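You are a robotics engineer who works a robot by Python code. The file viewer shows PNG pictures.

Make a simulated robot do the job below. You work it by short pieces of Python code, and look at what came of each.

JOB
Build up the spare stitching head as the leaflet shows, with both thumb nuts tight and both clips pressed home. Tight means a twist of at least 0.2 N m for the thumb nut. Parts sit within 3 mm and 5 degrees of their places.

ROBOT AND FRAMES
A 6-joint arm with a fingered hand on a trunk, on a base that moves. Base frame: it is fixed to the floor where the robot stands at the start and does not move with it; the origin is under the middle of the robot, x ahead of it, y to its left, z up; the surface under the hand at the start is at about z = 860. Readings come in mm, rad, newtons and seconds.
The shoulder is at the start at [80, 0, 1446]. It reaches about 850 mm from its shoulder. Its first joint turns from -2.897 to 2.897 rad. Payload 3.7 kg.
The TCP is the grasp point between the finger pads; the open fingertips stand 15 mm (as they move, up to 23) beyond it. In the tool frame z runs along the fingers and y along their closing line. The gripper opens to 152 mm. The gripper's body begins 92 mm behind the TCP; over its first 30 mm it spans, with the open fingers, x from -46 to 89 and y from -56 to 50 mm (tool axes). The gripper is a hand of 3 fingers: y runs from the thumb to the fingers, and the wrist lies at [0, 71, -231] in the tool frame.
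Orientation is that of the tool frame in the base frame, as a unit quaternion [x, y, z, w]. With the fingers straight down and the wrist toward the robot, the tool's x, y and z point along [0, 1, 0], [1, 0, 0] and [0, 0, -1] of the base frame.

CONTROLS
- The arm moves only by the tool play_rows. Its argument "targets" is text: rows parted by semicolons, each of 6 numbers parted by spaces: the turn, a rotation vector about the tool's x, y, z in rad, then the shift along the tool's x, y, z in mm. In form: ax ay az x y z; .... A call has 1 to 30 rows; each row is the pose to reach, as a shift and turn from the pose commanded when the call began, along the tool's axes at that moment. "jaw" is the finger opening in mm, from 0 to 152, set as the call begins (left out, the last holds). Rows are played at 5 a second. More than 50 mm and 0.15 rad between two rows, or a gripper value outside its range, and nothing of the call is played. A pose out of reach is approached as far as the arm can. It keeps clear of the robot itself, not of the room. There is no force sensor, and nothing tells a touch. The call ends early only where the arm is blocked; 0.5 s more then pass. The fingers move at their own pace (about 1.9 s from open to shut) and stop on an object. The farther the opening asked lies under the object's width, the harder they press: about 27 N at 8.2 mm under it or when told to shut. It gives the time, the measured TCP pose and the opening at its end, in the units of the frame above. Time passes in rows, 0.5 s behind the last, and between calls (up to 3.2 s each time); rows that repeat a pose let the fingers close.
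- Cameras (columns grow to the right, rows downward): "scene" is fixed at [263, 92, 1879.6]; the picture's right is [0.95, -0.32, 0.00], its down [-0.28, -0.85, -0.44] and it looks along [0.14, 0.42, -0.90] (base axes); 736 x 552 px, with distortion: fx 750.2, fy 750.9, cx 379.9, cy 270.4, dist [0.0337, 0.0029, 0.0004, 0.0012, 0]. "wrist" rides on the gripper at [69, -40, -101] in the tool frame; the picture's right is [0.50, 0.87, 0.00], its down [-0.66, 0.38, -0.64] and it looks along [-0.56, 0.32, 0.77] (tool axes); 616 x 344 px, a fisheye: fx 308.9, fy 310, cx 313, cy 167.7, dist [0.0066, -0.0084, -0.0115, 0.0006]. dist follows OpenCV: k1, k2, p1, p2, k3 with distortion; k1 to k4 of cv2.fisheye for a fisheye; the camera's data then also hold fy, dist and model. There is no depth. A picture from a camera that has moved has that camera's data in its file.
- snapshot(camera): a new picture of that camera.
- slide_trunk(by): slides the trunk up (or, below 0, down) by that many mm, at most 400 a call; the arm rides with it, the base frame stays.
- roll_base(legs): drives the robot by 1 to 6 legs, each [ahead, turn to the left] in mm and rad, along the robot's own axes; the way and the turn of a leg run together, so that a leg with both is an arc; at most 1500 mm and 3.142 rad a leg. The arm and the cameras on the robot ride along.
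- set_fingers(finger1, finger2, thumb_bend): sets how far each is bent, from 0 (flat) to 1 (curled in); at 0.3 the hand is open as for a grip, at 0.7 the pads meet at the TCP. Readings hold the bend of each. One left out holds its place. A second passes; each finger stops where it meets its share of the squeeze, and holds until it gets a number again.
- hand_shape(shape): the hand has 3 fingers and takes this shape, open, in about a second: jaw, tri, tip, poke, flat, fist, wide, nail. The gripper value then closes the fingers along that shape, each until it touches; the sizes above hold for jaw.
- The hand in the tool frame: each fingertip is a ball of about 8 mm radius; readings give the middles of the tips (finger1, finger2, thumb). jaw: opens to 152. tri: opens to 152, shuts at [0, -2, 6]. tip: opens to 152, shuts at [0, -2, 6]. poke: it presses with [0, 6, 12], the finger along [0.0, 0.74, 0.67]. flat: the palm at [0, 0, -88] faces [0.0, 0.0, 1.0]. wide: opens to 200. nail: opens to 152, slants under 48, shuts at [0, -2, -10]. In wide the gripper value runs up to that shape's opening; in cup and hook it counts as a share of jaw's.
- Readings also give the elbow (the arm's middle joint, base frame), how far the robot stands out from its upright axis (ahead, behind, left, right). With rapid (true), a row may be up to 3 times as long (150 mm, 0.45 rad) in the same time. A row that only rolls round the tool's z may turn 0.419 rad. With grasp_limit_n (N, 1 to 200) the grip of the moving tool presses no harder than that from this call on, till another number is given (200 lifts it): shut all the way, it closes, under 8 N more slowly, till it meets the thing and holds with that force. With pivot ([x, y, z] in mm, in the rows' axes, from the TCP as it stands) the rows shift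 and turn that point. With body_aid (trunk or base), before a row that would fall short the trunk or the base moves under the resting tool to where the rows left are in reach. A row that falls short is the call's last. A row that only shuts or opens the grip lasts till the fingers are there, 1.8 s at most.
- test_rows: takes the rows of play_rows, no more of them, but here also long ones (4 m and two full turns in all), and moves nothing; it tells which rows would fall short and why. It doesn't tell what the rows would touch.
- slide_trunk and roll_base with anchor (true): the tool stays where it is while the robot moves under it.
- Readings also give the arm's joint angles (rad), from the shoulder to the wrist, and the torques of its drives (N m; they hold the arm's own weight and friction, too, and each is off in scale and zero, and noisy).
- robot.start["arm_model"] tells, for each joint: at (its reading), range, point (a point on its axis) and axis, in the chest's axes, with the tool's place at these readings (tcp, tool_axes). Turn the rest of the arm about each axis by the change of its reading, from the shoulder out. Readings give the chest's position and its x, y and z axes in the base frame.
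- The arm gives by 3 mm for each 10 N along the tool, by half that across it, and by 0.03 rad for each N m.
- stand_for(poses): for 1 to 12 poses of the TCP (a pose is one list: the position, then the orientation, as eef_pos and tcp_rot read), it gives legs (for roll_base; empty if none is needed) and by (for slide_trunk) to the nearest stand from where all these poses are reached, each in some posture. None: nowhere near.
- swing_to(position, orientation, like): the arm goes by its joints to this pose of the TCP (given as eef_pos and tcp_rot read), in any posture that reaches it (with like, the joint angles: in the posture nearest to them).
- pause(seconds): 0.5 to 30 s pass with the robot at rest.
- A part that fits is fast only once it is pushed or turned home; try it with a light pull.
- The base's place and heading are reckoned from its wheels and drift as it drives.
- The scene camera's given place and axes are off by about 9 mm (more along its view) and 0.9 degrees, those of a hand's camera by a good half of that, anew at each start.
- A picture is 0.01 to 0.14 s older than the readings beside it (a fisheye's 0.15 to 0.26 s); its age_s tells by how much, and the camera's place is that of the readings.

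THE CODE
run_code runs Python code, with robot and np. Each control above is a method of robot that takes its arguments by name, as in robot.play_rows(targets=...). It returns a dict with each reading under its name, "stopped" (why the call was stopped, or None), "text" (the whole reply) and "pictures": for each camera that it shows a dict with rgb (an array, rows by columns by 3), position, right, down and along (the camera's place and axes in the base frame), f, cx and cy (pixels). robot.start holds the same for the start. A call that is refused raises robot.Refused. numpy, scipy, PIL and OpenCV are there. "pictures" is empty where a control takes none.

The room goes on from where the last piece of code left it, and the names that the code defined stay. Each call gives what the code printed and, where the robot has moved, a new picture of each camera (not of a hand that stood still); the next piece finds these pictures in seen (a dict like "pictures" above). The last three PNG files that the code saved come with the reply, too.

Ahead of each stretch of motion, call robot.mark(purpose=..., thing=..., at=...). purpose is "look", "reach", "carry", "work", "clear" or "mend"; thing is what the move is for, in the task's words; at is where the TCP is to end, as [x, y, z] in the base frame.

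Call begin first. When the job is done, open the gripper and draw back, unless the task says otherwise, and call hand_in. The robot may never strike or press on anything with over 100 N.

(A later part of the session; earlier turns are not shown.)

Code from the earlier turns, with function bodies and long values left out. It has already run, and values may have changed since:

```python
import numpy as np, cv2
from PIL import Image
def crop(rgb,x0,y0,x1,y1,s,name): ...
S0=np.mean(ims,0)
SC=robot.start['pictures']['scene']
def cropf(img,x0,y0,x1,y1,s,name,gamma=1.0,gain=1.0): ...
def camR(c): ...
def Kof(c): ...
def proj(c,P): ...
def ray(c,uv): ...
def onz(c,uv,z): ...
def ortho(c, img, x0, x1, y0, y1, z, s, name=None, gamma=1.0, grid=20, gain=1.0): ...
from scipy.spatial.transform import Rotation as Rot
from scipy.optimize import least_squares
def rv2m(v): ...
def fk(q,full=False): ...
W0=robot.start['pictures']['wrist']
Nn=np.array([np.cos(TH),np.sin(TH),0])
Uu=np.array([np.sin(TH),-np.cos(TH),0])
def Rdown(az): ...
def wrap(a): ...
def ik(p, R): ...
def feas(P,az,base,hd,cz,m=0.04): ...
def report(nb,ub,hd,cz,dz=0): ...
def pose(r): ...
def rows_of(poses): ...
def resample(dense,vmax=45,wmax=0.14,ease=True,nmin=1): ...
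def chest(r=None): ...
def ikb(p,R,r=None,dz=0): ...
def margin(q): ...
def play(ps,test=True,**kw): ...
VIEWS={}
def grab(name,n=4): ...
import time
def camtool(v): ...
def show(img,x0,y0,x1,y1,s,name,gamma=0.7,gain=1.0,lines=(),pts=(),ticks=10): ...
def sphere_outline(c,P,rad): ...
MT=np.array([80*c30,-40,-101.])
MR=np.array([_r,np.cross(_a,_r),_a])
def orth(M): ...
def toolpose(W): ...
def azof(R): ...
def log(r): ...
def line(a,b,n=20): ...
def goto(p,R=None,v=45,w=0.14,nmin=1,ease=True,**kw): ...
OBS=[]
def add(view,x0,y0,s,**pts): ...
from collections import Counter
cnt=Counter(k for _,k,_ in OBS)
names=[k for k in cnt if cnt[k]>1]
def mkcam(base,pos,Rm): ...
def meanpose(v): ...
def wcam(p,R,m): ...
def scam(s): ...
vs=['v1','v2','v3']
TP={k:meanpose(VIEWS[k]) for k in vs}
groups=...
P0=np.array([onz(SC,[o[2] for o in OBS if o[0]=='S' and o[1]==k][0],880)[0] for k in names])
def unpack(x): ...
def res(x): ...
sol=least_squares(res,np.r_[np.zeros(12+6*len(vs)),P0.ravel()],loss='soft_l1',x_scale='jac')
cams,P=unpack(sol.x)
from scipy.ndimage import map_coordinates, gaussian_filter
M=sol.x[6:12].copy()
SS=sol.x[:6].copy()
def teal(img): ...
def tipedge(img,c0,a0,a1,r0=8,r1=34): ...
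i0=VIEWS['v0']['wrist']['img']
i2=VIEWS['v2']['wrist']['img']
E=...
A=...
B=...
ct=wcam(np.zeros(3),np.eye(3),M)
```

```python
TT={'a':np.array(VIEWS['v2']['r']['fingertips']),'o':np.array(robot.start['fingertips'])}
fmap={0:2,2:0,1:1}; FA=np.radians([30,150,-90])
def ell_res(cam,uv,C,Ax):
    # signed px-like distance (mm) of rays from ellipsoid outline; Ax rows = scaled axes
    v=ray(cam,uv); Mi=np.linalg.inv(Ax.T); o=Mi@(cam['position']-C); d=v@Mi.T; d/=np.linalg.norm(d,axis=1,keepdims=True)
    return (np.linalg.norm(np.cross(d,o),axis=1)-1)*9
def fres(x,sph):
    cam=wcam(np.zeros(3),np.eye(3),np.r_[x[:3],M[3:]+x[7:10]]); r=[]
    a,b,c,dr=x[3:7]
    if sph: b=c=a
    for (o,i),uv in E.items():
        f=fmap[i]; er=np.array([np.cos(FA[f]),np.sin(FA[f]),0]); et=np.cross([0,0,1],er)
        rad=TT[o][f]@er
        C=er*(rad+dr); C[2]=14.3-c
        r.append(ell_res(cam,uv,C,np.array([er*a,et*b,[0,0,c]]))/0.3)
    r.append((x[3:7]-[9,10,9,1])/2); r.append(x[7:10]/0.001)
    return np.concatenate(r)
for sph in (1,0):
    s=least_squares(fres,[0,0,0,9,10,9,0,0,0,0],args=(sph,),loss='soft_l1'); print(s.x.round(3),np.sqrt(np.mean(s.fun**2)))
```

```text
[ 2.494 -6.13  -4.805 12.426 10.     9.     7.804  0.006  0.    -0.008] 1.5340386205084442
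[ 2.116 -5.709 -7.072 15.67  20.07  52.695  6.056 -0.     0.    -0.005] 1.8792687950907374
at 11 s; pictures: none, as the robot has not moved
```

```python
from scipy.ndimage import binary_dilation, binary_opening
PAR={}
def B(x0,x1,y0,y1,z0,z1,neg=0): return [0,neg,(x0+x1)/2,(y0+y1)/2,(x1-x0)/2,(y1-y0)/2,z0,z1]
def C(x,y,r,z0,z1,neg=0): return [1,neg,x,y,r,r,z0,z1]
def sh_body(g):
    return [B(g('aL'),g('aR'),-g('hw'),g('hw'),-g('h'),0),B(-g('pl'),g('pl'),-g('pw'),g('pw'),-g('pd'),0,1),B(-g('nh'),g('nh'),-g('hw'),g('hw'),-g('pd'),0,1),
      C(g('ha'),0,g('hr'),-12,0,1),C(g('ha'),g('lb'),g('pr'),0,g('lh')),C(g('ha'),-g('lb'),g('pr'),0,g('lh')),
      C(-g('sa'),-g('sb'),g('sr'),0,g('sh')),C(g('sa'),g('sb'),g('sr'),0,g('sh')),C(g('r1'),0,g('pr'),0,g('rh')),C(g('r2'),0,g('pr'),0,g('rh')),
      [1,2,g('ga'),0,g('gr'),g('gr'),-g('pd'),g('gh')],B(g('bL'),g('bR'),-g('bw'),g('bw'),-g('h')-g('bh'),-g('h'))]
def sh_chan(g): return [B(-g('l'),g('l'),-g('w'),g('w'),0,g('h')),B(-g('l'),g('gl'),-g('gw'),g('gw'),g('f'),g('h'),1),C(g('ha'),0,g('hr'),0,g('f'),1)]
def sh_cover(g): return [B(-g('l'),g('l'),-g('w'),g('w'),0,g('h')),B(g('a0'),g('a1'),-g('ww'),g('ww'),0,g('h'),1),B(g('b0'),g('b1'),-g('ww'),g('ww'),0,g('h'),1),C(-g('ha'),-g('hb'),g('hr'),0,g('h'),1),C(g('ha'),g('hb'),g('hr'),0,g('h'),1)]
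def sh_bs(g): return [B(g('a0'),g('a1'),-g('w'),g('w'),0,g('h')),B(g('a1'),g('a2'),-g('w'),g('w'),g('t'),g('h')),B(-g('ll'),g('ll'),-g('lw'),g('lw'),g('h'),g('lh')),C(g('ha'),0,g('hr'),g('t'),g('h'),1)]
def sh_gs(g): return [B(g('a1'),g('a0'),-g('w'),g('w'),0,g('h')),B(g('a2'),g('a1'),-g('w'),g('w'),0,g('t')),B(-g('ll'),g('ll'),-g('lw'),g('lw'),g('h'),g('lh')),C(g('ha'),0,g('hr'),g('t'),g('ph'))]
def sh_clip(g): return [B(-g('l'),g('l'),-g('w'),g('w'),0,g('h')),C(-g('ha'),0,g('hr'),0,g('h'),1),C(g('ha'),0,g('hr'),0,g('h'),1)]
def sh_rol(g): return [C(0,0,g('r'),0,g('h')),C(0,0,g('hr'),0,g('h'),1)]
def sh_nut(g): return [C(0,0,g('r'),g('s'),g('h')),C(0,0,g('sr'),0,g('s')),C(0,0,g('hr'),0,g('h'),1)]
def sh_plug(g): return [C(0,0,g('r'),g('s'),g('h')),C(0,0,g('sr'),0,g('s'))]
def sh_tray(g): return [B(-g('l'),g('l'),-g('w'),g('w'),-g('h'),0),B(g('ra')-g('rw'),g('ra')+g('rw'),g('r0'),g('r1'),0,g('rh')),B(g('rb')-g('rw'),g('rb')+g('rw'),g('r0'),g('r1'),0,g('rh'))]
SHP={'body':sh_body,'chan':sh_chan,'cover':sh_cover,'bs':sh_bs,'gs':sh_gs,'red':sh_clip,'blue':sh_clip,'rol':sh_rol,'nut':sh_nut,'plug':sh_plug,'tray':sh_tray}
def setp(pre,**kw):
    for k,x in kw.items(): PAR[pre+'.'+k]=float(x)
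INST={}
def inst(name,kind,x,y,z,yaw,ontray=False):
    INST[name]=(kind,ontray); setp('@'+name,x=x,y=y,z=z,yaw=yaw,rx=0,ry=0)
YB=np.radians(23.6-90)
setp('body',aL=-105,aR=137,hw=28,h=20,pl=62.5,pw=18.7,pd=13,nh=19,ha=-87,hr=6,lb=21,pr=2.8,lh=20,sa=50,sb=23.5,sr=3,sh=17,r1=88,r2=118,rh=21.5,ga=30,gr=2.5,gh=-10,bL=-126,bR=157,bw=42,bh=12)
inst('body','body',302.3,435.1,898.3,YB)
setp('tray',l=208,w=100,h=6,ra=-170,rb=-110,rw=3,r0=0,r1=100,rh=7); 
tc=onz(scam(SS),[[305,238],[403,166],[596,352],[494,445]],871.5); print(tc.round(1),tc.mean(0))
inst('tray','tray',*tc.mean(0),YB)
setp('chan',l=61.8,w=17,h=12.5,gl=54,gw=8.5,f=4,ha=30,hr=3.5); inst('chan','chan',575.8,398,0,YB,True)
setp('cover',l=61.2,w=29,h=3.5,a0=-47,a1=-28,b0=20.5,b1=41,ww=8.4,ha=50,hb=24,hr=3.3); inst('cover','cover',473.5,473.3,0,np.radians(24-90),True)
setp('bs',a0=-23,a1=25,a2=40,w=7.5,h=7,t=3.5,ll=7.5,lw=6.2,lh=23.5,ha=33,hr=2.7); inst('bs','bs',521.4,363.8,0,np.radians(22-90),True)
setp('gs',a0=23,a1=-25,a2=-40,w=7.5,h=7,t=3.5,ll=8,lw=6.2,lh=23.5,ha=-33,hr=2,ph=6.5)
g0=onz(scam(SS),[[373.2,224.6]],895)[0]; g1=onz(scam(SS),[[396.7,228.4]],878)[0]; print(g0,g1)
inst('gs','gs',g0[0],g0[1],0,np.arctan2(*(g0-g1)[[1,0]]),True)
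setp('red',l=24,w=8,h=7,ha=15,hr=3); inst('red','red',477.2,350.4,0,np.arctan2(335.8-365.1,6.6),True)
b=onz(scam(SS),[o[2] for o in OBS if o[1][:4]=='bluh'],878.8); print(b)
setp('blue',l=29,w=8,h=7,ha=21,hr=3); inst('blue','blue',*b.mean(0)[:2],0,np.arctan2(*(b[0]-b[1])[[1,0]]),True)
setp('rol',r=12,h=11,hr=3); inst('rolA','rol',500.2,562.5,0,0,True); inst('rolB','rol',392.3,539.3,0,0,True)
setp('nut',r=13,h=21.4,s=9,sr=7,hr=2.8); inst('nutA','nut',522.5,512.5,0,0,True); inst('nutB','nut',482.7,615.1,0,0,True)
setp('plug',r=10,h=12.6,s=3,sr=5); inst('plug','plug',347.2,621.5,0,0,True)
def prims(name,par):
    k=INST[name][0]; return np.array(SHP[k](lambda s:par[k+'.'+s]),float)
def opose(name,par):
    g=lambda s:par['@'+name+'.'+s]
    t=np.array([g('x'),g('y'),g('z')+(par['@tray.z'] if INST[name][1] else 0)])
    return t,rv2m([0,0,g('yaw')])@rv2m([g('rx'),g('ry'),0])
def occ(pr,Q):
    def ins(p):
        dx=(Q[...,0]-p[2])/p[4];dy=(Q[...,1]-p[3])/p[5]
        return ((dx*dx+dy*dy<1) if p[0] else ((np.abs(dx)<1)&(np.abs(dy)<1)))&(Q[...,2]>p[6])&(Q[...,2]<p[7])
    o=np.zeros(Q.shape[:-1],bool)
    for p in pr:
        if p[1]==0:o|=ins(p)
    for p in pr:
        if p[1]==1:o&=~ins(p)
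    for p in pr:
        if p[1]==2:o|=ins(p)
    return o
def loc(pr,i,w): p=pr[i]; return np.stack([p[:,2]+p[:,4]*w[:,0],p[:,3]+p[:,5]*w[:,1],p[:,6]+(p[:,7]-p[:,6])*w[:,2]],1)
def samples(name,par,campos,step):
    pr=prims(name,par); t,R=opose(name,par); cl=R.T@(campos-t); I=[];Wv=[];T=[];S=[];K=[]; k=0
    for i,p in enumerate(pr):
        H=p[7]-p[6]
        def put(w,tv,sil=0):
            nonlocal k; k+=1
            I.extend([i]*len(w));Wv.extend(w);T.extend(np.broadcast_to(tv,(len(w),3)));S.extend([sil]*len(w));K.extend([k]*len(w))
        def ts(L): 
            n=max(int(L/step),2); return (np.arange(n)+0.5)/n
        if p[0]==0:
            for s in(-1,1):
                for z in(0,1):
                    u=ts(2*p[4]);put(np.c_[2*u-1,0*u+s,0*u+z],[1.,0,0]); u=ts(2*p[5]);put(np.c_[0*u+s,2*u-1,0*u+z],[0,1.,0])
                for s2 in(-1,1): u=ts(H);put(np.c_[0*u+s,0*u+s2,u],[0,0,1.])
        else:
            n=max(int(2*np.pi*p[4]/step),16); a=np.arange(n)*2*np.pi/n
            for z in(0,1): put(np.c_[np.cos(a),np.sin(a),0*a+z],np.c_[-np.sin(a),np.cos(a),0*a])
            d=cl[:2]-p[2:4]; D=np.linalg.norm(d)
            if p[1]!=1 and D>p[4]:
                for s in(-1,1):
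                    a=np.arctan2(d[1],d[0])+s*np.arccos(p[4]/D); u=ts(H); put(np.c_[0*u+np.cos(a),0*u+np.sin(a),u],[0,0,1.],1)
    I=np.array(I);Wv=np.array(Wv);T=np.array(T);S=np.array(S);K=np.array(K); Q=loc(pr,I,Wv)
    e1=np.where(np.abs(T[:,2:])>0.5,[1.,0,0],[0,0,1.]); e2=np.cross(T,e1)
    cnt=sum(occ(pr,Q+0.05*(a*e1+b*e2)).astype(int) for a in(-1,1) for b in(-1,1))
    ok=(cnt==1)|(cnt==3)|(S==1)
    return I[ok],Wv[ok],T[ok],K[ok],(cnt[ok]==3)
def visible(Pw,campos,names,par):
    d=campos-Pw; d/=np.linalg.norm(d,axis=1,keepdims=True); st=np.r_[np.arange(0.4,6,0.5),np.arange(6,70,1.2)]
    X=Pw[:,None]+d[:,None]*st[None,:,None]+d[:,None]*0; vis=np.ones(len(Pw),bool)
    for nm in names:
        t,R=opose(nm,par); pr=prims(nm,par); pr=pr.copy(); pos=pr[:,1]!=1; pr[pos,4:6]-=0.03
        rad=np.max(np.hypot(np.abs(pr[:,2])+pr[:,4],np.abs(pr[:,3])+pr[:,5]))+75
        near=np.linalg.norm((Pw-t)[:,:2],axis=1)<rad
        if near.any(): vis[near]&=~occ(pr,(X[near]-t)@R).any(1)
    return vis
# views: name -> dict(kind,img,mask,p,R,objs)
VW={}
setp('M',**dict(zip('abcdef',M))); setp('S',**dict(zip('abcdef',SS)))
def vec(pre,par=PAR): return np.array([par[pre+'.'+k] for k in 'abcdef'])
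def vtool(vn,par=PAR):
    d=vec('#'+vn,par); return VW[vn]['p']+d[:3],rv2m(d[3:])@VW[vn]['R']
def vcam(vn,par=PAR):
    if VW[vn]['kind']=='S': return scam(vec('S',par))
    return wcam(*vtool(vn,par),vec('M',par))
def fingermask(img,polys=()):
    im=gaussian_filter(np.asarray(img,np.float32),(1,1,0)); R_,G_,B_=im[...,0],im[...,1],im[...,2]
    m=(G_>1.35*R_+2)&(B_>0.78*G_)&(B_<1.12*G_)
    m=binary_opening(m,iterations=2); m=m.astype(np.uint8)
    for p in polys: cv2.fillPoly(m,[np.int32(p)],1)
    m[:3]=1;m[-3:]=1;m[:,:12]=1;m[:,-12:]=1
    return binary_dilation(m,iterations=4)
SCENE=['body','tray','chan','cover','bs','gs','red','blue','rolA','rolB','nutA','nutB','plug']
def addview(vn,objs,polys=()):
    v=VIEWS[vn]; p,R=meanpose(v); img=v['wrist']['img']
    VW[vn]=dict(kind='W',img=img,mask=fingermask(img,polys),p=p,R=R,objs=list(objs)); setp('#'+vn,a=0,b=0,c=0,d=0,e=0,f=0)
VW['S']=dict(kind='S',img=S0,mask=np.zeros(S0.shape[:2],bool),objs=list(SCENE))
PL118=[[(45,150),(75,125),(125,85),(160,75),(172,100),(155,145),(112,185),(180,344),(70,344)],[(483,85),(510,72),(545,130),(588,150),(575,344),(470,344),(520,180),(495,125)],[(297,250),(338,250),(340,344),(295,344)]]
for i,k in enumerate(vs):
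    addview(k,SCENE,PL118); setp('#'+k,**dict(zip('abcdef',sol.x[12+6*i:18+6*i])))
def vsamples(vn,objs=None,par=PAR):
    V=VW[vn]; cam=vcam(vn,par); out=[]
    for nm in (objs or V['objs']):
        if nm not in V['objs']: continue
        t,R=opose(nm,par); step=max(2.0*np.linalg.norm(cam['position']-t)/cam['f'],0.8)
        I,Wv,T,K,cc=samples(nm,par,cam['position'],step); Pw=loc(prims(nm,par),I,Wv)@R.T+t
        uv=proj(cam,Pw); h,w=V['mask'].shape
        ok=(uv[:,0]>4)&(uv[:,0]<w-5)&(uv[:,1]>4)&(uv[:,1]<h-5)&((Pw-cam['position'])@cam['along']>0)
        ok[ok]=~V['mask'][uv[ok,1].round().astype(int),uv[ok,0].round().astype(int)]
        if not ok.any(): continue
        ok[ok]=visible(Pw[ok],cam['position'],V['objs'],par)
        if not ok.any(): continue
        d=proj(cam,Pw[ok]+0.1*T[ok]@R.T)-uv[ok]; d/=np.linalg.norm(d,axis=1,keepdims=True)+1e-12
        out.append(dict(nm=nm,I=I[ok],W=Wv[ok],K=K[ok],cc=cc[ok],uv=uv[ok],n=np.c_[-d[:,1],d[:,0]]))
    return out
def overlay(vn,box,s,name,objs=None,gamma=0.7,ticks=10):
    return show(VW[vn]['img'],*box,s,name,gamma=gamma,pts=[(o['uv'],(255,0,0)) for o in vsamples(vn,objs)],ticks=ticks)
overlay('S',(250,155,610,480),3.8,'a.png',ticks=20); overlay('v3',(150,0,530,344),3.6,'b.png',ticks=20); overlay('v2',(100,0,500,300),3.4,'c.png',ticks=20)
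```

```text
[[303.8 637.2 871.5]
 [484.7 715.4 871.5]
 [648.5 341.8 871.5]
 [465.8 262.1 871.5]] [475.69008142 489.13337345 871.5       ]
[405.60764548 616.36147566 895.        ] [440.11190052 608.51096338 878.        ]
[[501.58551113 304.46423056 878.8       ]
 [463.17656489 286.98245753 878.8       ]]
at 11 s; pictures: a.png, b.png, c.png
```

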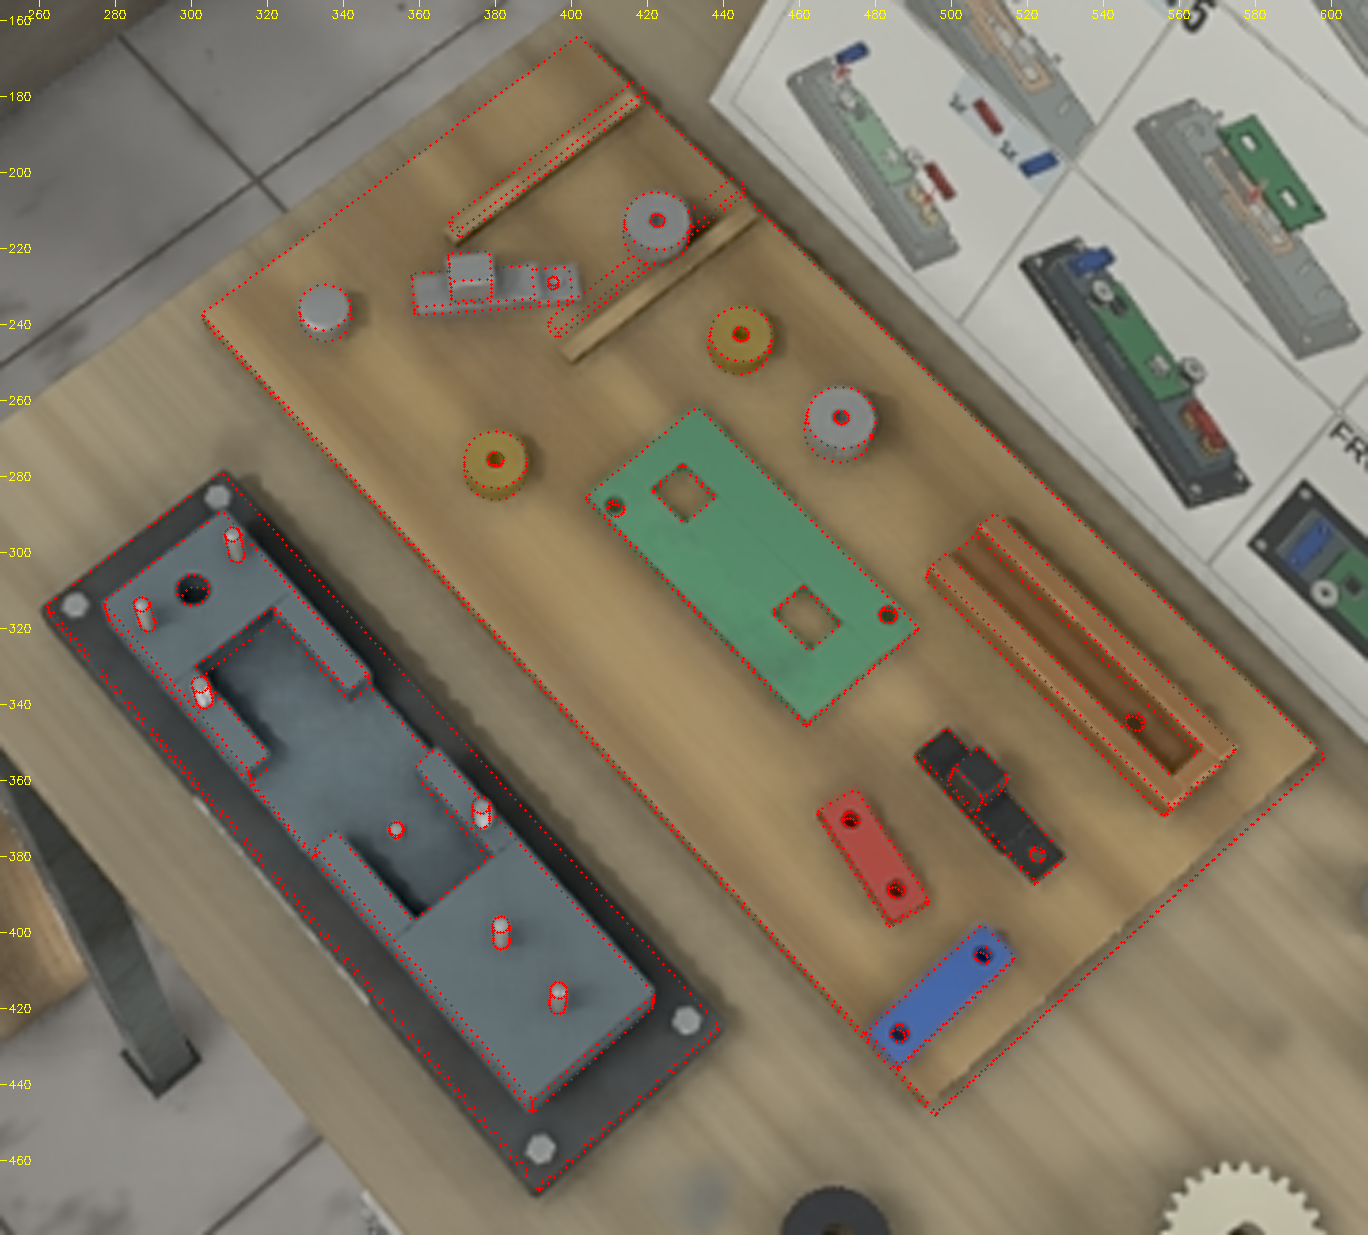

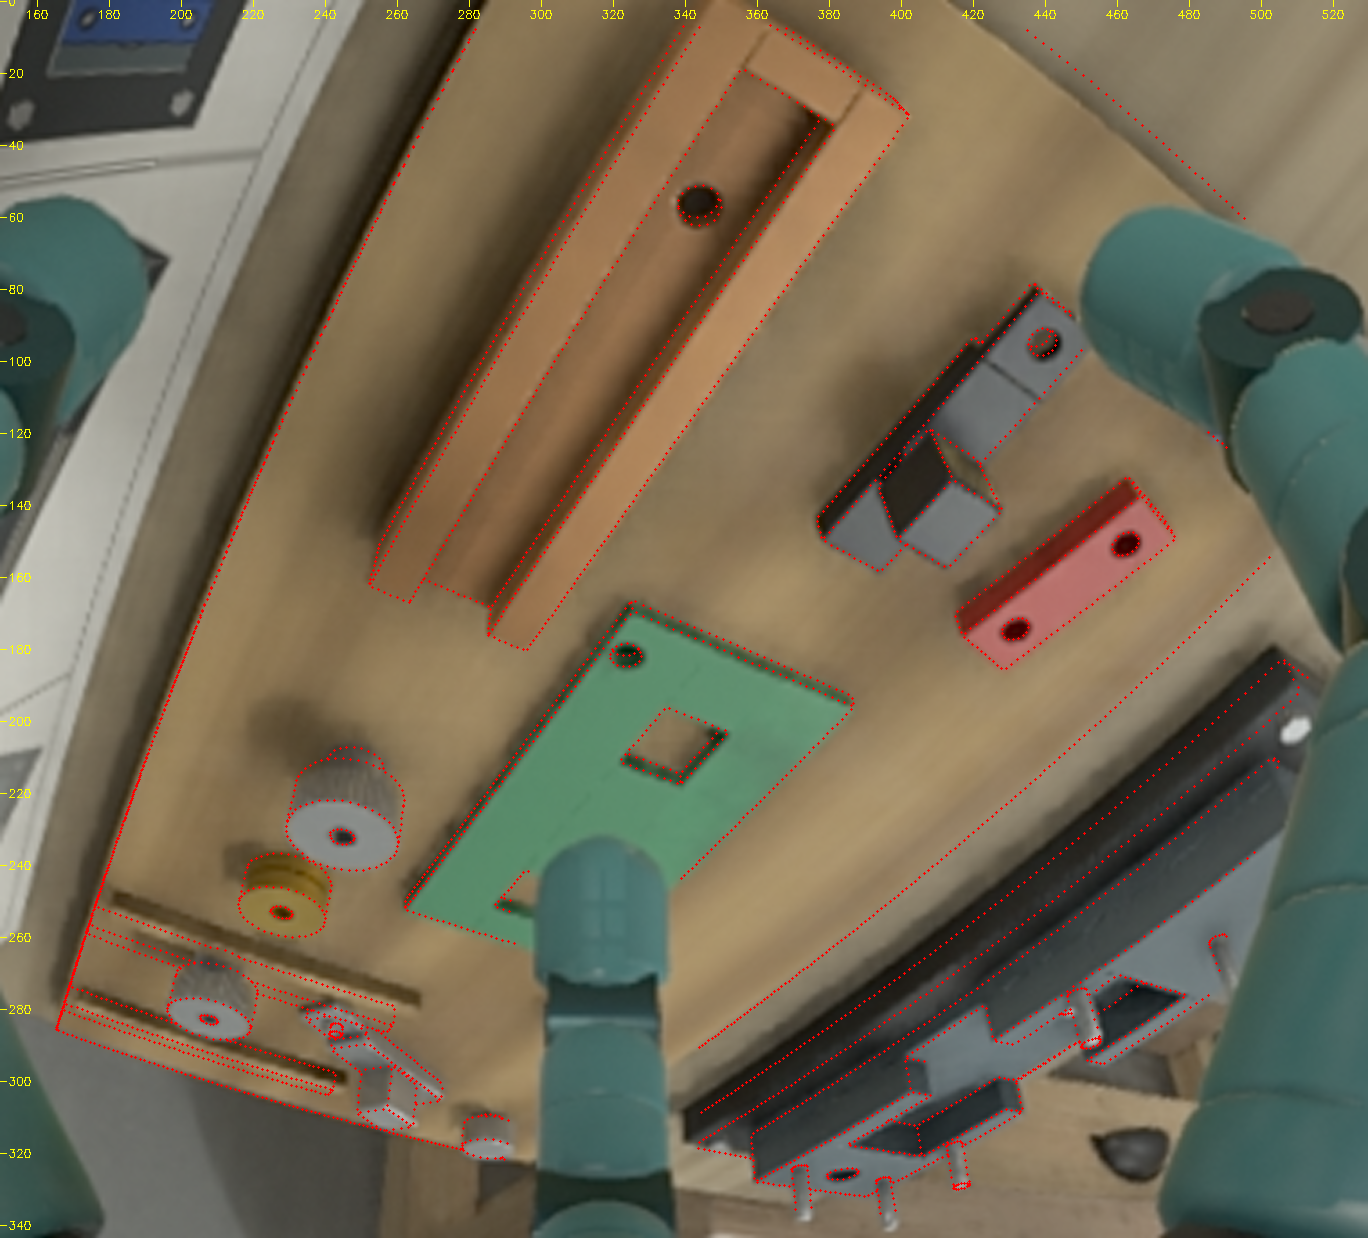

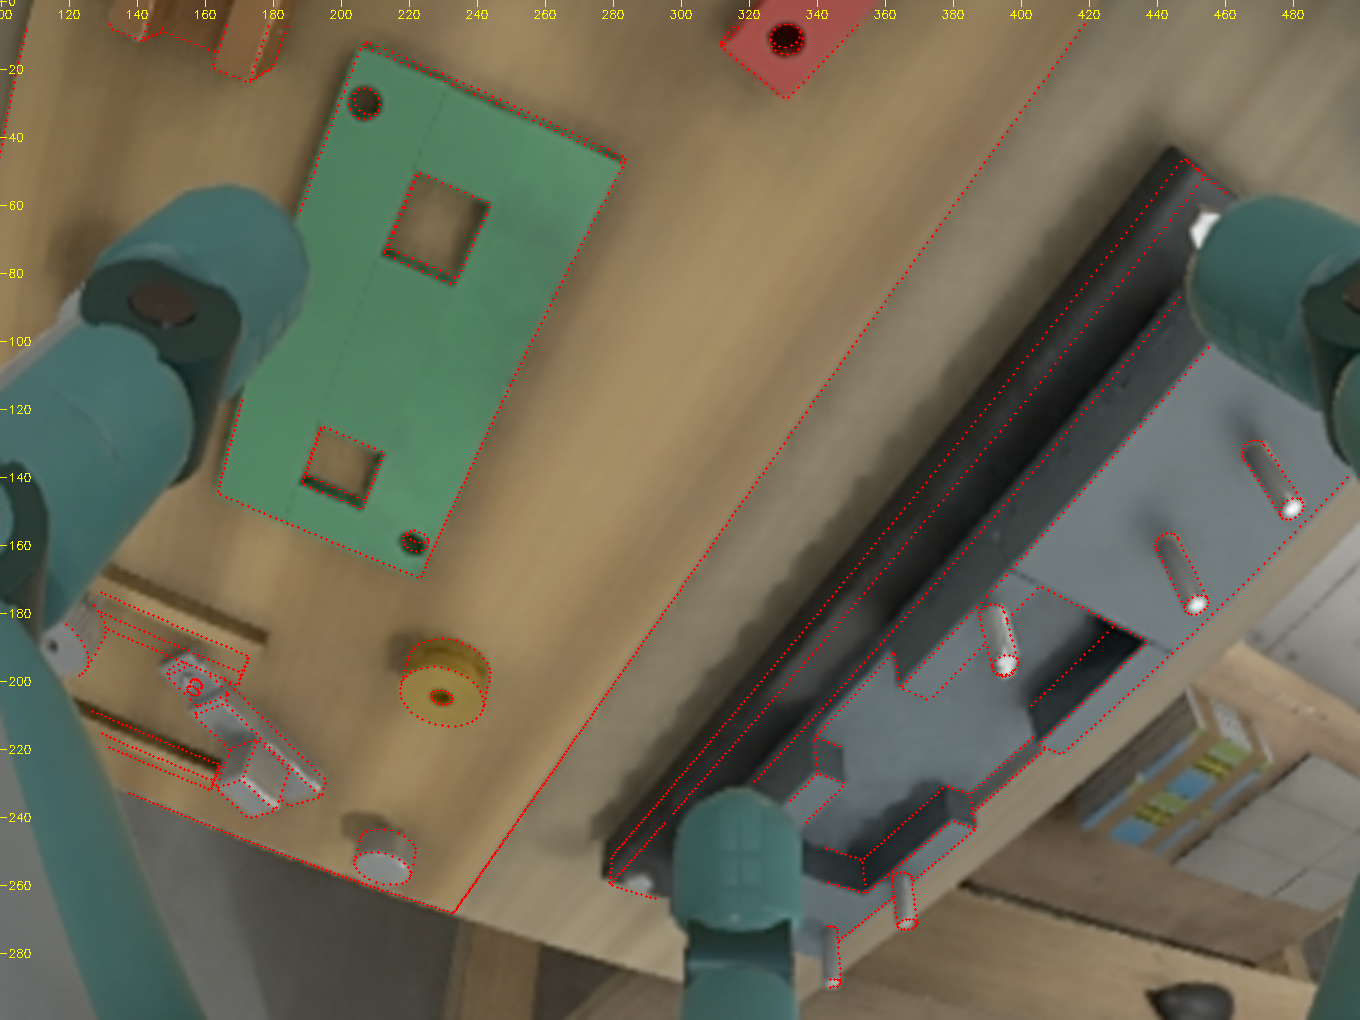

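```python
from scipy.spatial import cKDTree
from scipy.ndimage import gaussian_filter1d
def measure(vn,objs=None,rng=2.5,thr=4.0,sep=2.0):
    V=VW[vn]; S=vsamples(vn,objs)
    if not S: return []
    if 'g' not in V: V['g']=(255*(np.clip(V['img'],0,255)/255)**0.8).astype(np.float32)
    allS=S if objs is None else vsamples(vn)
    UV=np.vstack([o['uv'] for o in allS]); NN=np.vstack([o['n'] for o in allS]); ID=np.concatenate([o['K']+1000*V['objs'].index(o['nm']) for o in allS]); tree=cKDTree(UV)
    ss=np.arange(-rng-1,rng+1.01,0.125); out=[]
    for o in S:
        uv,n=o['uv'],o['n']; tg=np.c_[n[:,1],-n[:,0]]; pf=0
        for dt in(-0.6,0,0.6):
            X=uv[:,None]+n[:,None]*ss[None,:,None]+tg[:,None]*dt
            pf=pf+cv2.remap(V['g'],X[...,0].astype(np.float32),X[...,1].astype(np.float32),cv2.INTER_CUBIC)/3
        g=np.linalg.norm(gaussian_filter1d(pf,3,axis=1,order=1)*8,axis=2)/1.732
        pk=np.zeros_like(g,bool); pk[:,1:-1]=(g[:,1:-1]>g[:,:-2])&(g[:,1:-1]>=g[:,2:]); pk&=np.abs(ss)<=rng
        sc=g*pk*np.exp(-0.5*(ss/(0.8*rng))**2); j=sc.argmax(1); ar=np.arange(len(j)); gm=g[ar,j]; ok=(sc.max(1)>0)&(gm>thr)
        j=np.clip(j,1,len(ss)-2); den=g[ar,j-1]-2*g[ar,j]+g[ar,j+1]; off=ss[j]+0.125*np.clip(0.5*(g[ar,j-1]-g[ar,j+1])/np.minimum(den,-1e-9),-1,1)
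        w=np.clip(gm/15,0.2,1)*np.where(o['cc'],0.6,1)
        myid=o['K']+1000*V['objs'].index(o['nm'])
        for a,lst in enumerate(tree.query_ball_point(uv,sep+0.6)):
            l=[b for b in lst if ID[b]!=myid[a]]
            if l: w[a]*=0.3
        if o['nm']=='tray': w*=0.5
        out.append(dict(vn=vn,nm=o['nm'],I=o['I'][ok],W=o['W'][ok],n=n[ok],m=(uv+n*off[:,None])[ok],w=w[ok]))
    return [o for o in out if len(o['I'])]
def eres(o,par,cam):
    t,R=opose(o['nm'],par); uv=proj(cam,loc(prims(o['nm'],par),o['I'],o['W'])@R.T+t)
    return ((uv-o['m'])*o['n']).sum(1)
PTS=[]  # manual points: (view, object, local point or callable, uv, sigma)
def fit(views,free,prior,rngs=(3,2,1.5),objs=None,sig=0.5,extra=None,verbose=True,thr=4.0):
    # free: list of names; prior: name -> (value, sigma)
    for rng in rngs:
        Ms=[o for vn in views for o in measure(vn,objs,rng,thr)]
        for it in range(3):
            cams={vn:vcam(vn) for vn in views}; r0=[eres(o,PAR,cams[o['vn']]) for o in Ms]
            ws=[o['w']/sig/np.sqrt(1+(r/0.5)**2) for o,r in zip(Ms,r0)]
            off=np.r_[0,np.cumsum([len(r) for r in r0])]; J=np.zeros((off[-1],len(free)))
            e0=extra(PAR) if extra else np.zeros(0); Je=np.zeros((len(e0),len(free)))
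            for k,nm in enumerate(free):
                pre,key=nm.split('.'); h=1e-5 if (key in('yaw','rx','ry') or (key in 'def' and (pre in('M','S') or pre[0]=='#'))) else 1e-3
                par=dict(PAR); par[nm]+=h; c2={}
                for i,o in enumerate(Ms):
                    vn=o['vn']; camdep=(pre=='#'+vn) or (pre=='M' and VW[vn]['kind']=='W') or (pre=='S' and VW[vn]['kind']=='S')
                    held=INST[o['nm']][1]
                    dep=camdep or pre=='@'+o['nm'] or pre==INST[o['nm']][0] or (nm=='@tray.z' and held)
                    if dep:
                        if camdep and vn not in c2: c2[vn]=vcam(vn,par)
                        J[off[i]:off[i+1],k]=(eres(o,par,c2[vn] if camdep else cams[vn])-r0[i])/h*ws[i]
                if extra: Je[:,k]=(extra(par)-e0)/h
            rr=np.concatenate([r*w for r,w in zip(r0,ws)]) if Ms else np.zeros(0)
            pv=np.array([prior[n][0] for n in free]);ps_=np.array([prior[n][1] for n in free]); x=np.array([PAR[n] for n in free])
            H=J.T@J+Je.T@Je+np.diag(1/ps_**2); dx=-np.linalg.solve(H,J.T@rr+Je.T@e0+(x-pv)/ps_**2)
            for n,d in zip(free,dx): PAR[n]+=d
        if verbose: print('rng',rng,'n',off[-1],'med',np.median(np.abs(np.concatenate(r0))).round(3))
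    return dict(zip(free,np.sqrt(np.diag(np.linalg.inv(H)))))
def pri(names,s): return {n:(PAR[n],s) for n in names}
def viewprior(vn,st=0.7,sr=0.0015): return {'#%s.%s'%(vn,k):(0,st if k in 'abc' else sr) for k in 'abcdef'}
def shapekeys(k): return [n for n in PAR if n.startswith(k+'.')]
def poseprior(nm,s=3,sy=0.05,z=False):
    d=pri(['@%s.x'%nm,'@%s.y'%nm],s)
    if INST[nm][0] not in('rol','nut','plug'): d.update(pri(['@%s.yaw'%nm],sy))
    if z: d.update(pri(['@%s.z'%nm],s))
    return d
def pp(pre,sd=None): print(pre,' '.join('%s=%.2f%s'%(k.split('.')[1],(np.degrees(x) if k.split('.')[1] in('yaw','rx','ry') else x),('(%.2f)'%(np.degrees(sd[k]) if k.split('.')[1] in('yaw','rx','ry') else sd[k]) if sd and k in sd else '')) for k,x in PAR.items() if k.startswith(pre+'.')))
setp('tray',rb=-96,ra=-167,r0=-3,r1=96,l=206); setp('body',bh=16,bw=42.5,bL=-126,bR=158)
PAR['@tray.x']-=1.0*Uu[0]*2; PAR['@tray.y']-=1.0*Uu[1]*2; PAR['tray.ra']+=2; PAR['tray.rb']+=2
PR={}
for k in SHP: PR.update(pri(shapekeys(k),1.5))
for nm in SCENE: PR.update(poseprior(nm,z=nm in('body','tray')))
PR.update({'S.'+k:(0,12 if k in 'abc' else 0.02) for k in 'abcdef'}); PR.update({'M.'+k:(0,0.01) for k in 'def'})
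for k in vs: PR.update(viewprior(k))
t0=time.time(); sd=fit(['S']+vs,list(PR),PR,rngs=(4,3,2,1.5)); print(time.time()-t0)
for k in SHP: pp(k,sd)
for k in SCENE: pp('@'+k,sd)
print(vec('M'),vec('S'),[vec('#'+k).round(4) for k in vs])
overlay('v1',(215,0,480,235),5,'a.png'); overlay('v3',(150,0,530,344),3.6,'b.png',ticks=20); overlay('v2',(100,0,500,300),3.4,'c.png',ticks=20)
```

```text
rng 4 n 11877 med 0.25
rng 3 n 11934 med 0.202
rng 2 n 11894 med 0.187
rng 1.5 n 11694 med 0.175
11.818277359008789
body aL=-104.99(0.27) aR=135.76(0.31) hw=28.89(0.07) h=22.15(0.09) pl=62.82(0.15) pw=18.20(0.06) pd=13.89(0.11) nh=18.82(0.12) ha=-87.23(0.25) hr=6.01(0.11) lb=20.90(0.20) pr=2.53(0.06) lh=18.90(0.32) sa=51.48(0.21) sb=22.97(0.18) sr=1.92(0.10) sh=16.38(0.35) r1=87.16(0.22) r2=117.39(0.28) rh=19.97(0.21) ga=30.18(0.35) gr=1.97(0.21) gh=-9.45(0.41) bL=-127.35(0.32) bR=157.50(0.37) bw=44.40(0.11) bh=15.15(0.11)
chan l=61.80(0.19) w=17.47(0.05) h=12.51(0.15) gl=54.38(0.20) gw=8.65(0.03) f=4.49(0.26) ha=29.93(0.21) hr=3.69(0.10)
cover l=61.00(0.14) w=29.05(0.07) h=4.43(0.09) a0=-46.59(0.16) a1=-27.66(0.17) b0=20.58(0.12) b1=41.62(0.16) ww=8.67(0.07) ha=50.76(0.16) hb=23.59(0.16) hr=3.47(0.09)
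bs a0=-22.85(0.18) a1=24.47(0.69) a2=40.06(0.35) w=7.58(0.08) h=7.65(0.15) t=4.38(0.25) ll=7.72(0.09) lw=5.88(0.10) lh=23.68(0.20) ha=33.24(0.28) hr=3.20(0.12)
gs a0=22.30(0.49) a1=-26.82(0.40) a2=-42.66(0.42) w=8.26(0.17) h=7.14(0.24) t=3.18(0.38) ll=8.86(0.20) lw=6.99(0.19) lh=23.22(0.26) ha=-32.90(0.56) hr=0.26(0.41) ph=7.40(0.62)
red l=23.67(0.15) w=7.83(0.08) h=7.54(0.12) ha=15.03(0.11) hr=3.20(0.07)
blue l=29.22(0.44) w=8.14(0.19) h=6.51(1.32) ha=21.14(0.39) hr=3.19(0.32)
rol r=12.04(0.09) h=11.73(0.14) hr=2.97(0.07)
nut r=12.75(0.07) h=21.70(0.15) s=11.77(0.27) sr=8.23(0.34) hr=2.93(0.08)
plug r=9.86(0.15) h=13.45(0.33) s=1.66(0.46) sr=5.11(1.46)
tray l=205.78(0.46) w=99.93(0.22) h=4.95(1.33) ra=-165.28(0.44) rb=-95.13(0.31) rw=3.87(0.10) r0=-3.51(1.00) r1=95.64(0.79) rh=6.12(0.17)
@body x=302.77(0.62) y=434.89(0.75) z=899.54(0.57) yaw=-66.50(0.17) rx=0.00 ry=0.00
@tray x=474.84(0.53) y=491.18(0.51) z=871.46(0.61) yaw=-66.46(0.17) rx=0.00 ry=0.00
@chan x=575.60(0.42) y=398.03(0.45) z=0.00 yaw=-66.52(0.17) rx=0.00 ry=0.00
@cover x=473.40(0.49) y=473.53(0.46) z=0.00 yaw=-66.00(0.18) rx=0.00 ry=0.00
@bs x=521.14(0.41) y=364.15(0.40) z=0.00 yaw=-68.77(0.23) rx=0.00 ry=0.00
@gs x=405.86(0.86) y=614.98(0.76) z=0.00 yaw=170.19(0.53) rx=0.00 ry=0.00
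@red x=476.93(0.42) y=350.46(0.42) z=0.00 yaw=-77.07(0.29) rx=0.00 ry=0.00
@blue x=482.53(0.61) y=296.14(0.54) z=0.00 yaw=24.80(0.48) rx=0.00 ry=0.00
@rolA x=500.09(0.67) y=561.96(0.57) z=0.00 yaw=0.00 rx=0.00 ry=0.00
@rolB x=392.37(0.68) y=539.24(0.64) z=0.00 yaw=0.00 rx=0.00 ry=0.00
@nutA x=522.21(0.56) y=512.40(0.49) z=0.00 yaw=0.00 rx=0.00 ry=0.00
@nutB x=482.94(0.81) y=614.93(0.67) z=0.00 yaw=0.00 rx=0.00 ry=0.00
@plug x=347.34(0.92) y=620.95(0.89) z=0.00 yaw=0.00 rx=0.00 ry=0.00
[ 0.00075427 -0.00014456 -0.00011914  0.00350532 -0.01045728  0.01164734] [-0.91144451  7.35377635 -3.42954764  0.01492763  0.0141923   0.01737173] [array([ 0.257 ,  0.7025,  0.1886,  0.    , -0.0012, -0.0001]), array([-0.3516, -0.2347, -0.2559, -0.0005,  0.0018,  0.0009]), array([ 0.0995, -0.3985,  0.0137,  0.0006, -0.0004, -0.0004])]
at 11 s; pictures: a.png, b.png, c.png
```

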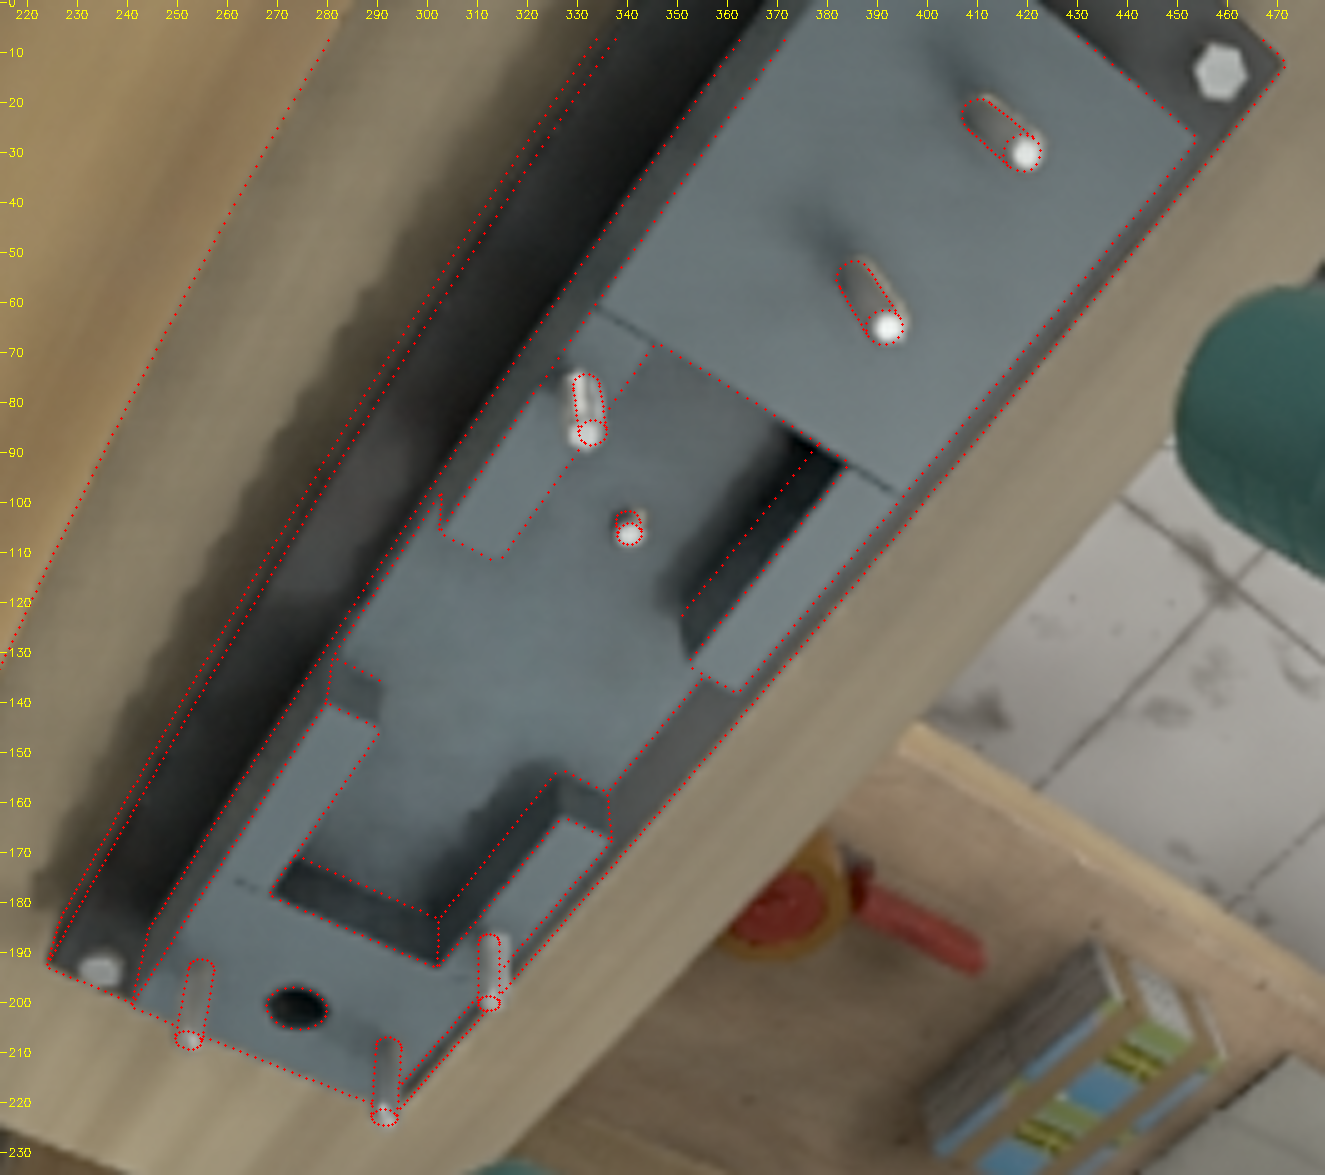

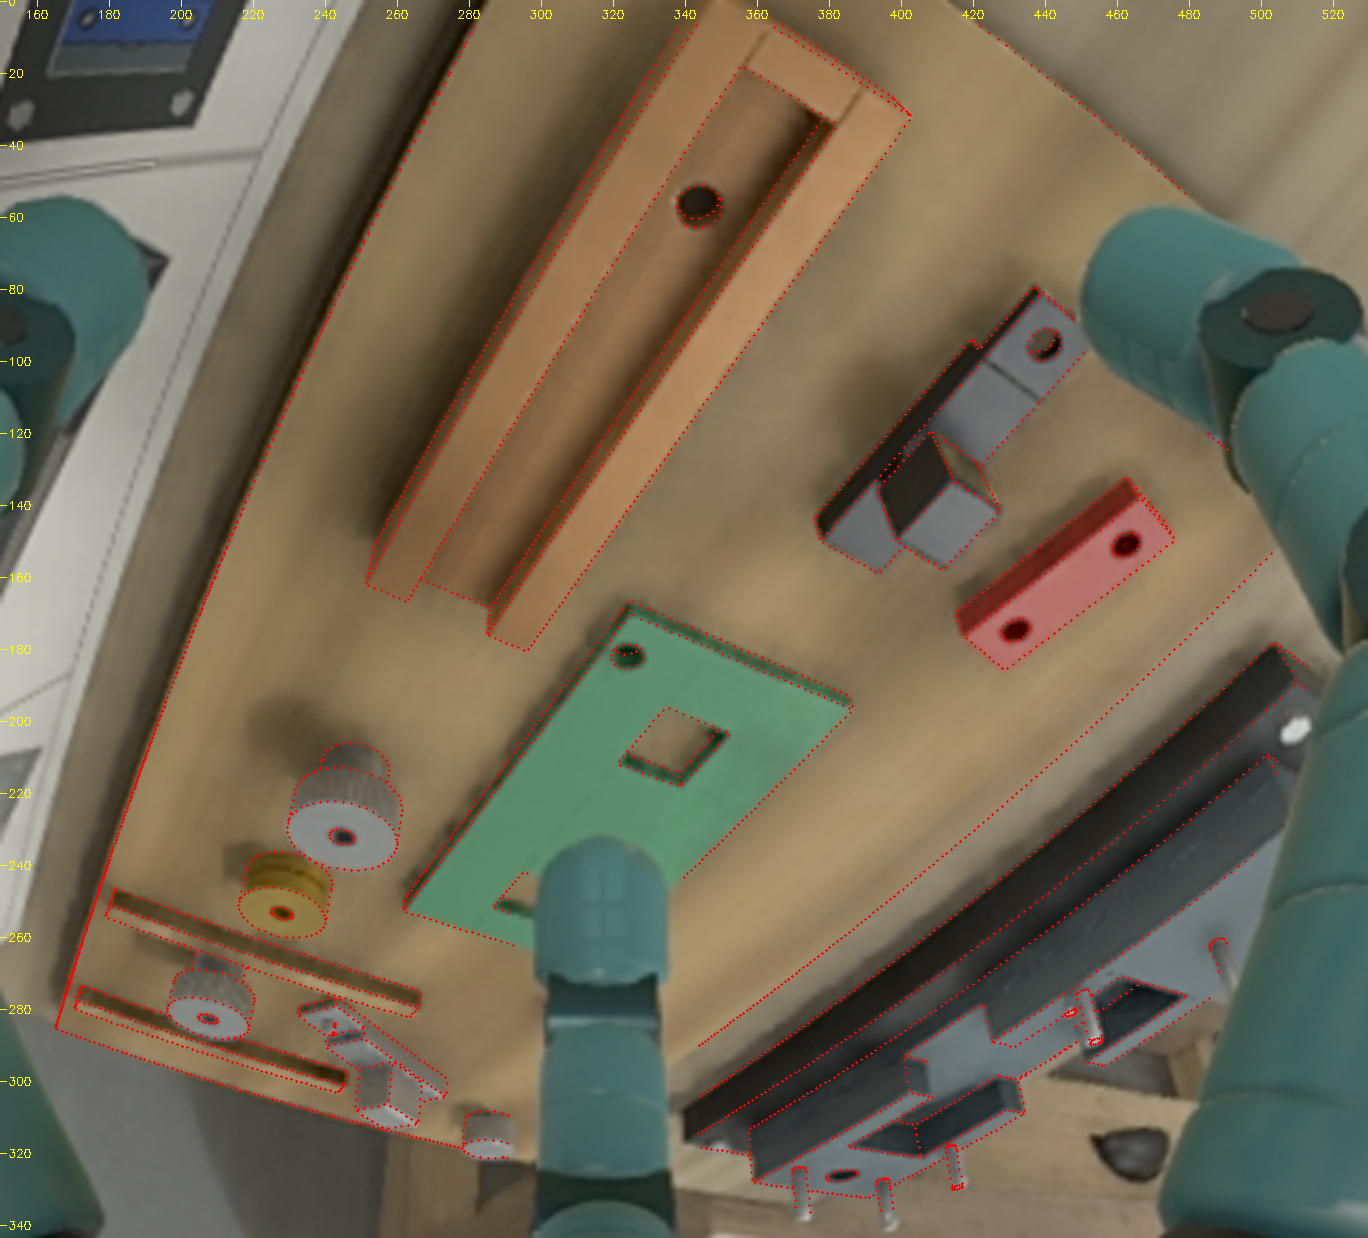

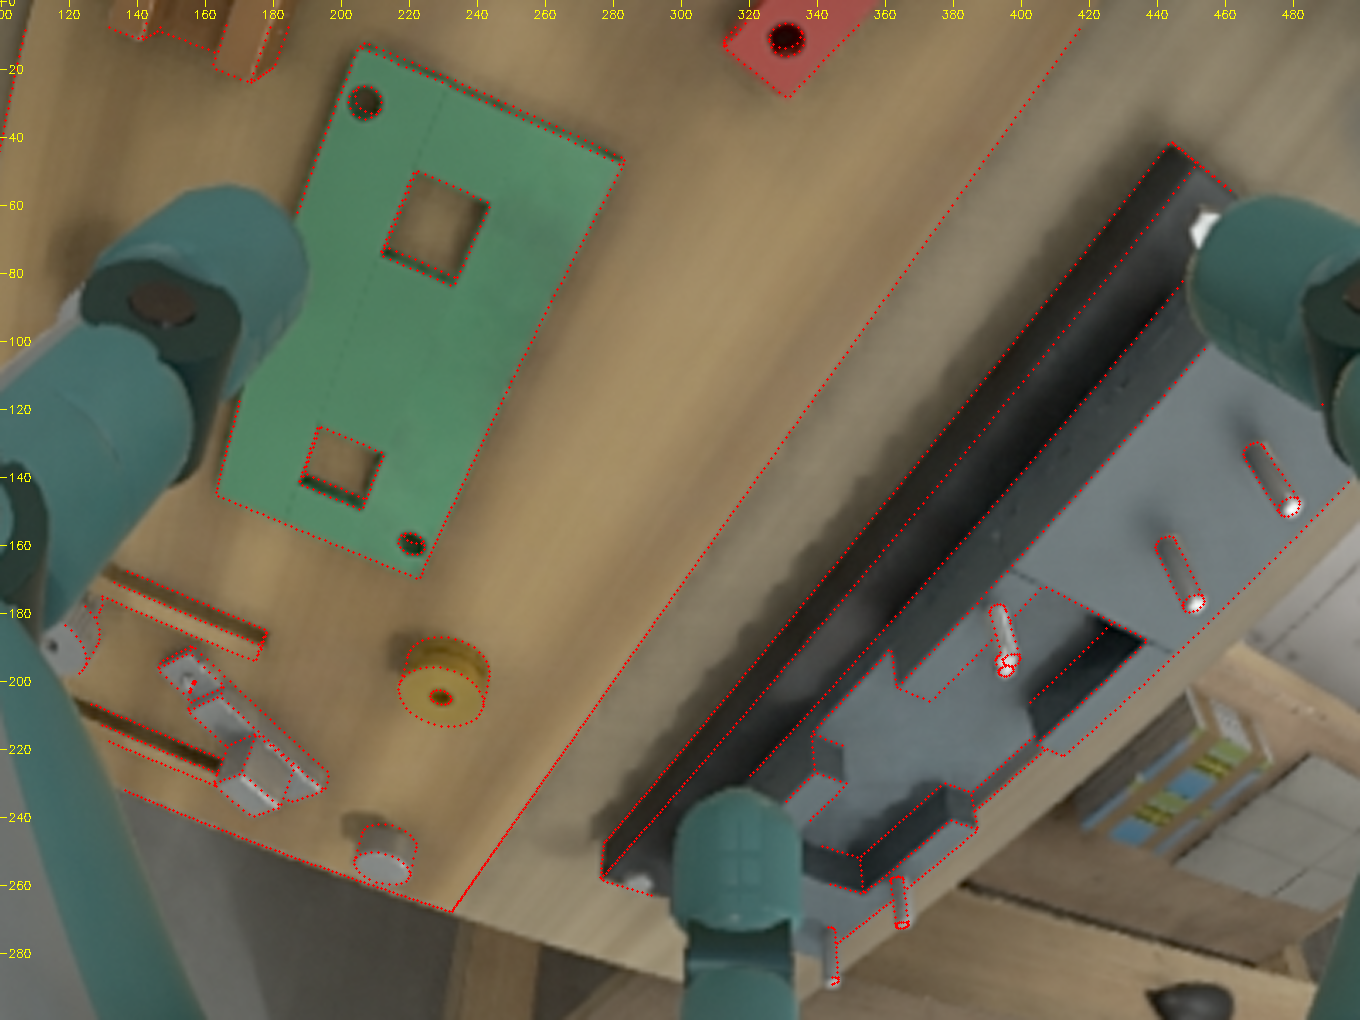

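```python
r=log(robot.set_fingers(finger1=0.68,finger2=0.68,thumb_bend=0.42))
v=grab('v4'); print(r['text'])
ct=wcam(np.zeros(3),np.eye(3),vec('M')+[-2.1,-3.6,0,0,0,0])
show(v['wrist']['img'],100,0,600,344,2.7,'a.png',lines=[sphere_outline(ct,t,8) for t in r['fingertips']],ticks=20)
```

```text
t 12.6 stop None cam-tcp [583.59 397.92 945.56] az -157.98 err [-1.41  0.92  0.56] rot [-0.0001 -0.0005  0.0004] read [584.3, 397.2, 946.3] 
 gap 59.0 bend [0.63, 0.63, 0.43] tips [[18.5, 9.4, 8.1], [-17.6, 10.2, 8.5], [-0.5, -62.1, 6.1]] 
 q [0.309, 0.625, 0.0, 1.031, -0.131, -0.967, -2.943] tq [-0.37, 17.8, -0.37, 3.24, -0.06, 0.79, -0.19] chest z 1446.8
time_s: 12.6
eef_pos: [584.3, 397.2, 946.3]
tcp_rot: [0.83, -0.558, 0.002, 0.0]
finger_gap: 59.0
shape: fingers
bend: [0.63, 0.63, 0.43]
fingertips: [[18.5, 9.4, 8.1], [-17.6, 10.2, 8.5], [-0.5, -62.1, 6.1]]
joint angles: [0.309, 0.625, 0.0, 1.031, -0.131, -0.967, -2.943]
joint torques: [-0.37, 17.8, -0.37, 3.24, -0.06, 0.79, -0.19]
elbow: [293.7, 232.5, 1190.4]
trunk travel left (down, up): [-807.0, 33.0]
robot x, y, heading: [46.9, 53.1, 0.862]
stands out: [693.0, 268.0, 304.0, 304.0]
chest position: [46.1, 53.2, 1446.8]
chest axes: [[0.6538, 0.7567, 0.0], [-0.7567, 0.6538, 0.0], [0.0, 0.0, 1.0]]
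at 13 s; pictures: scene, wrist, a.png
```

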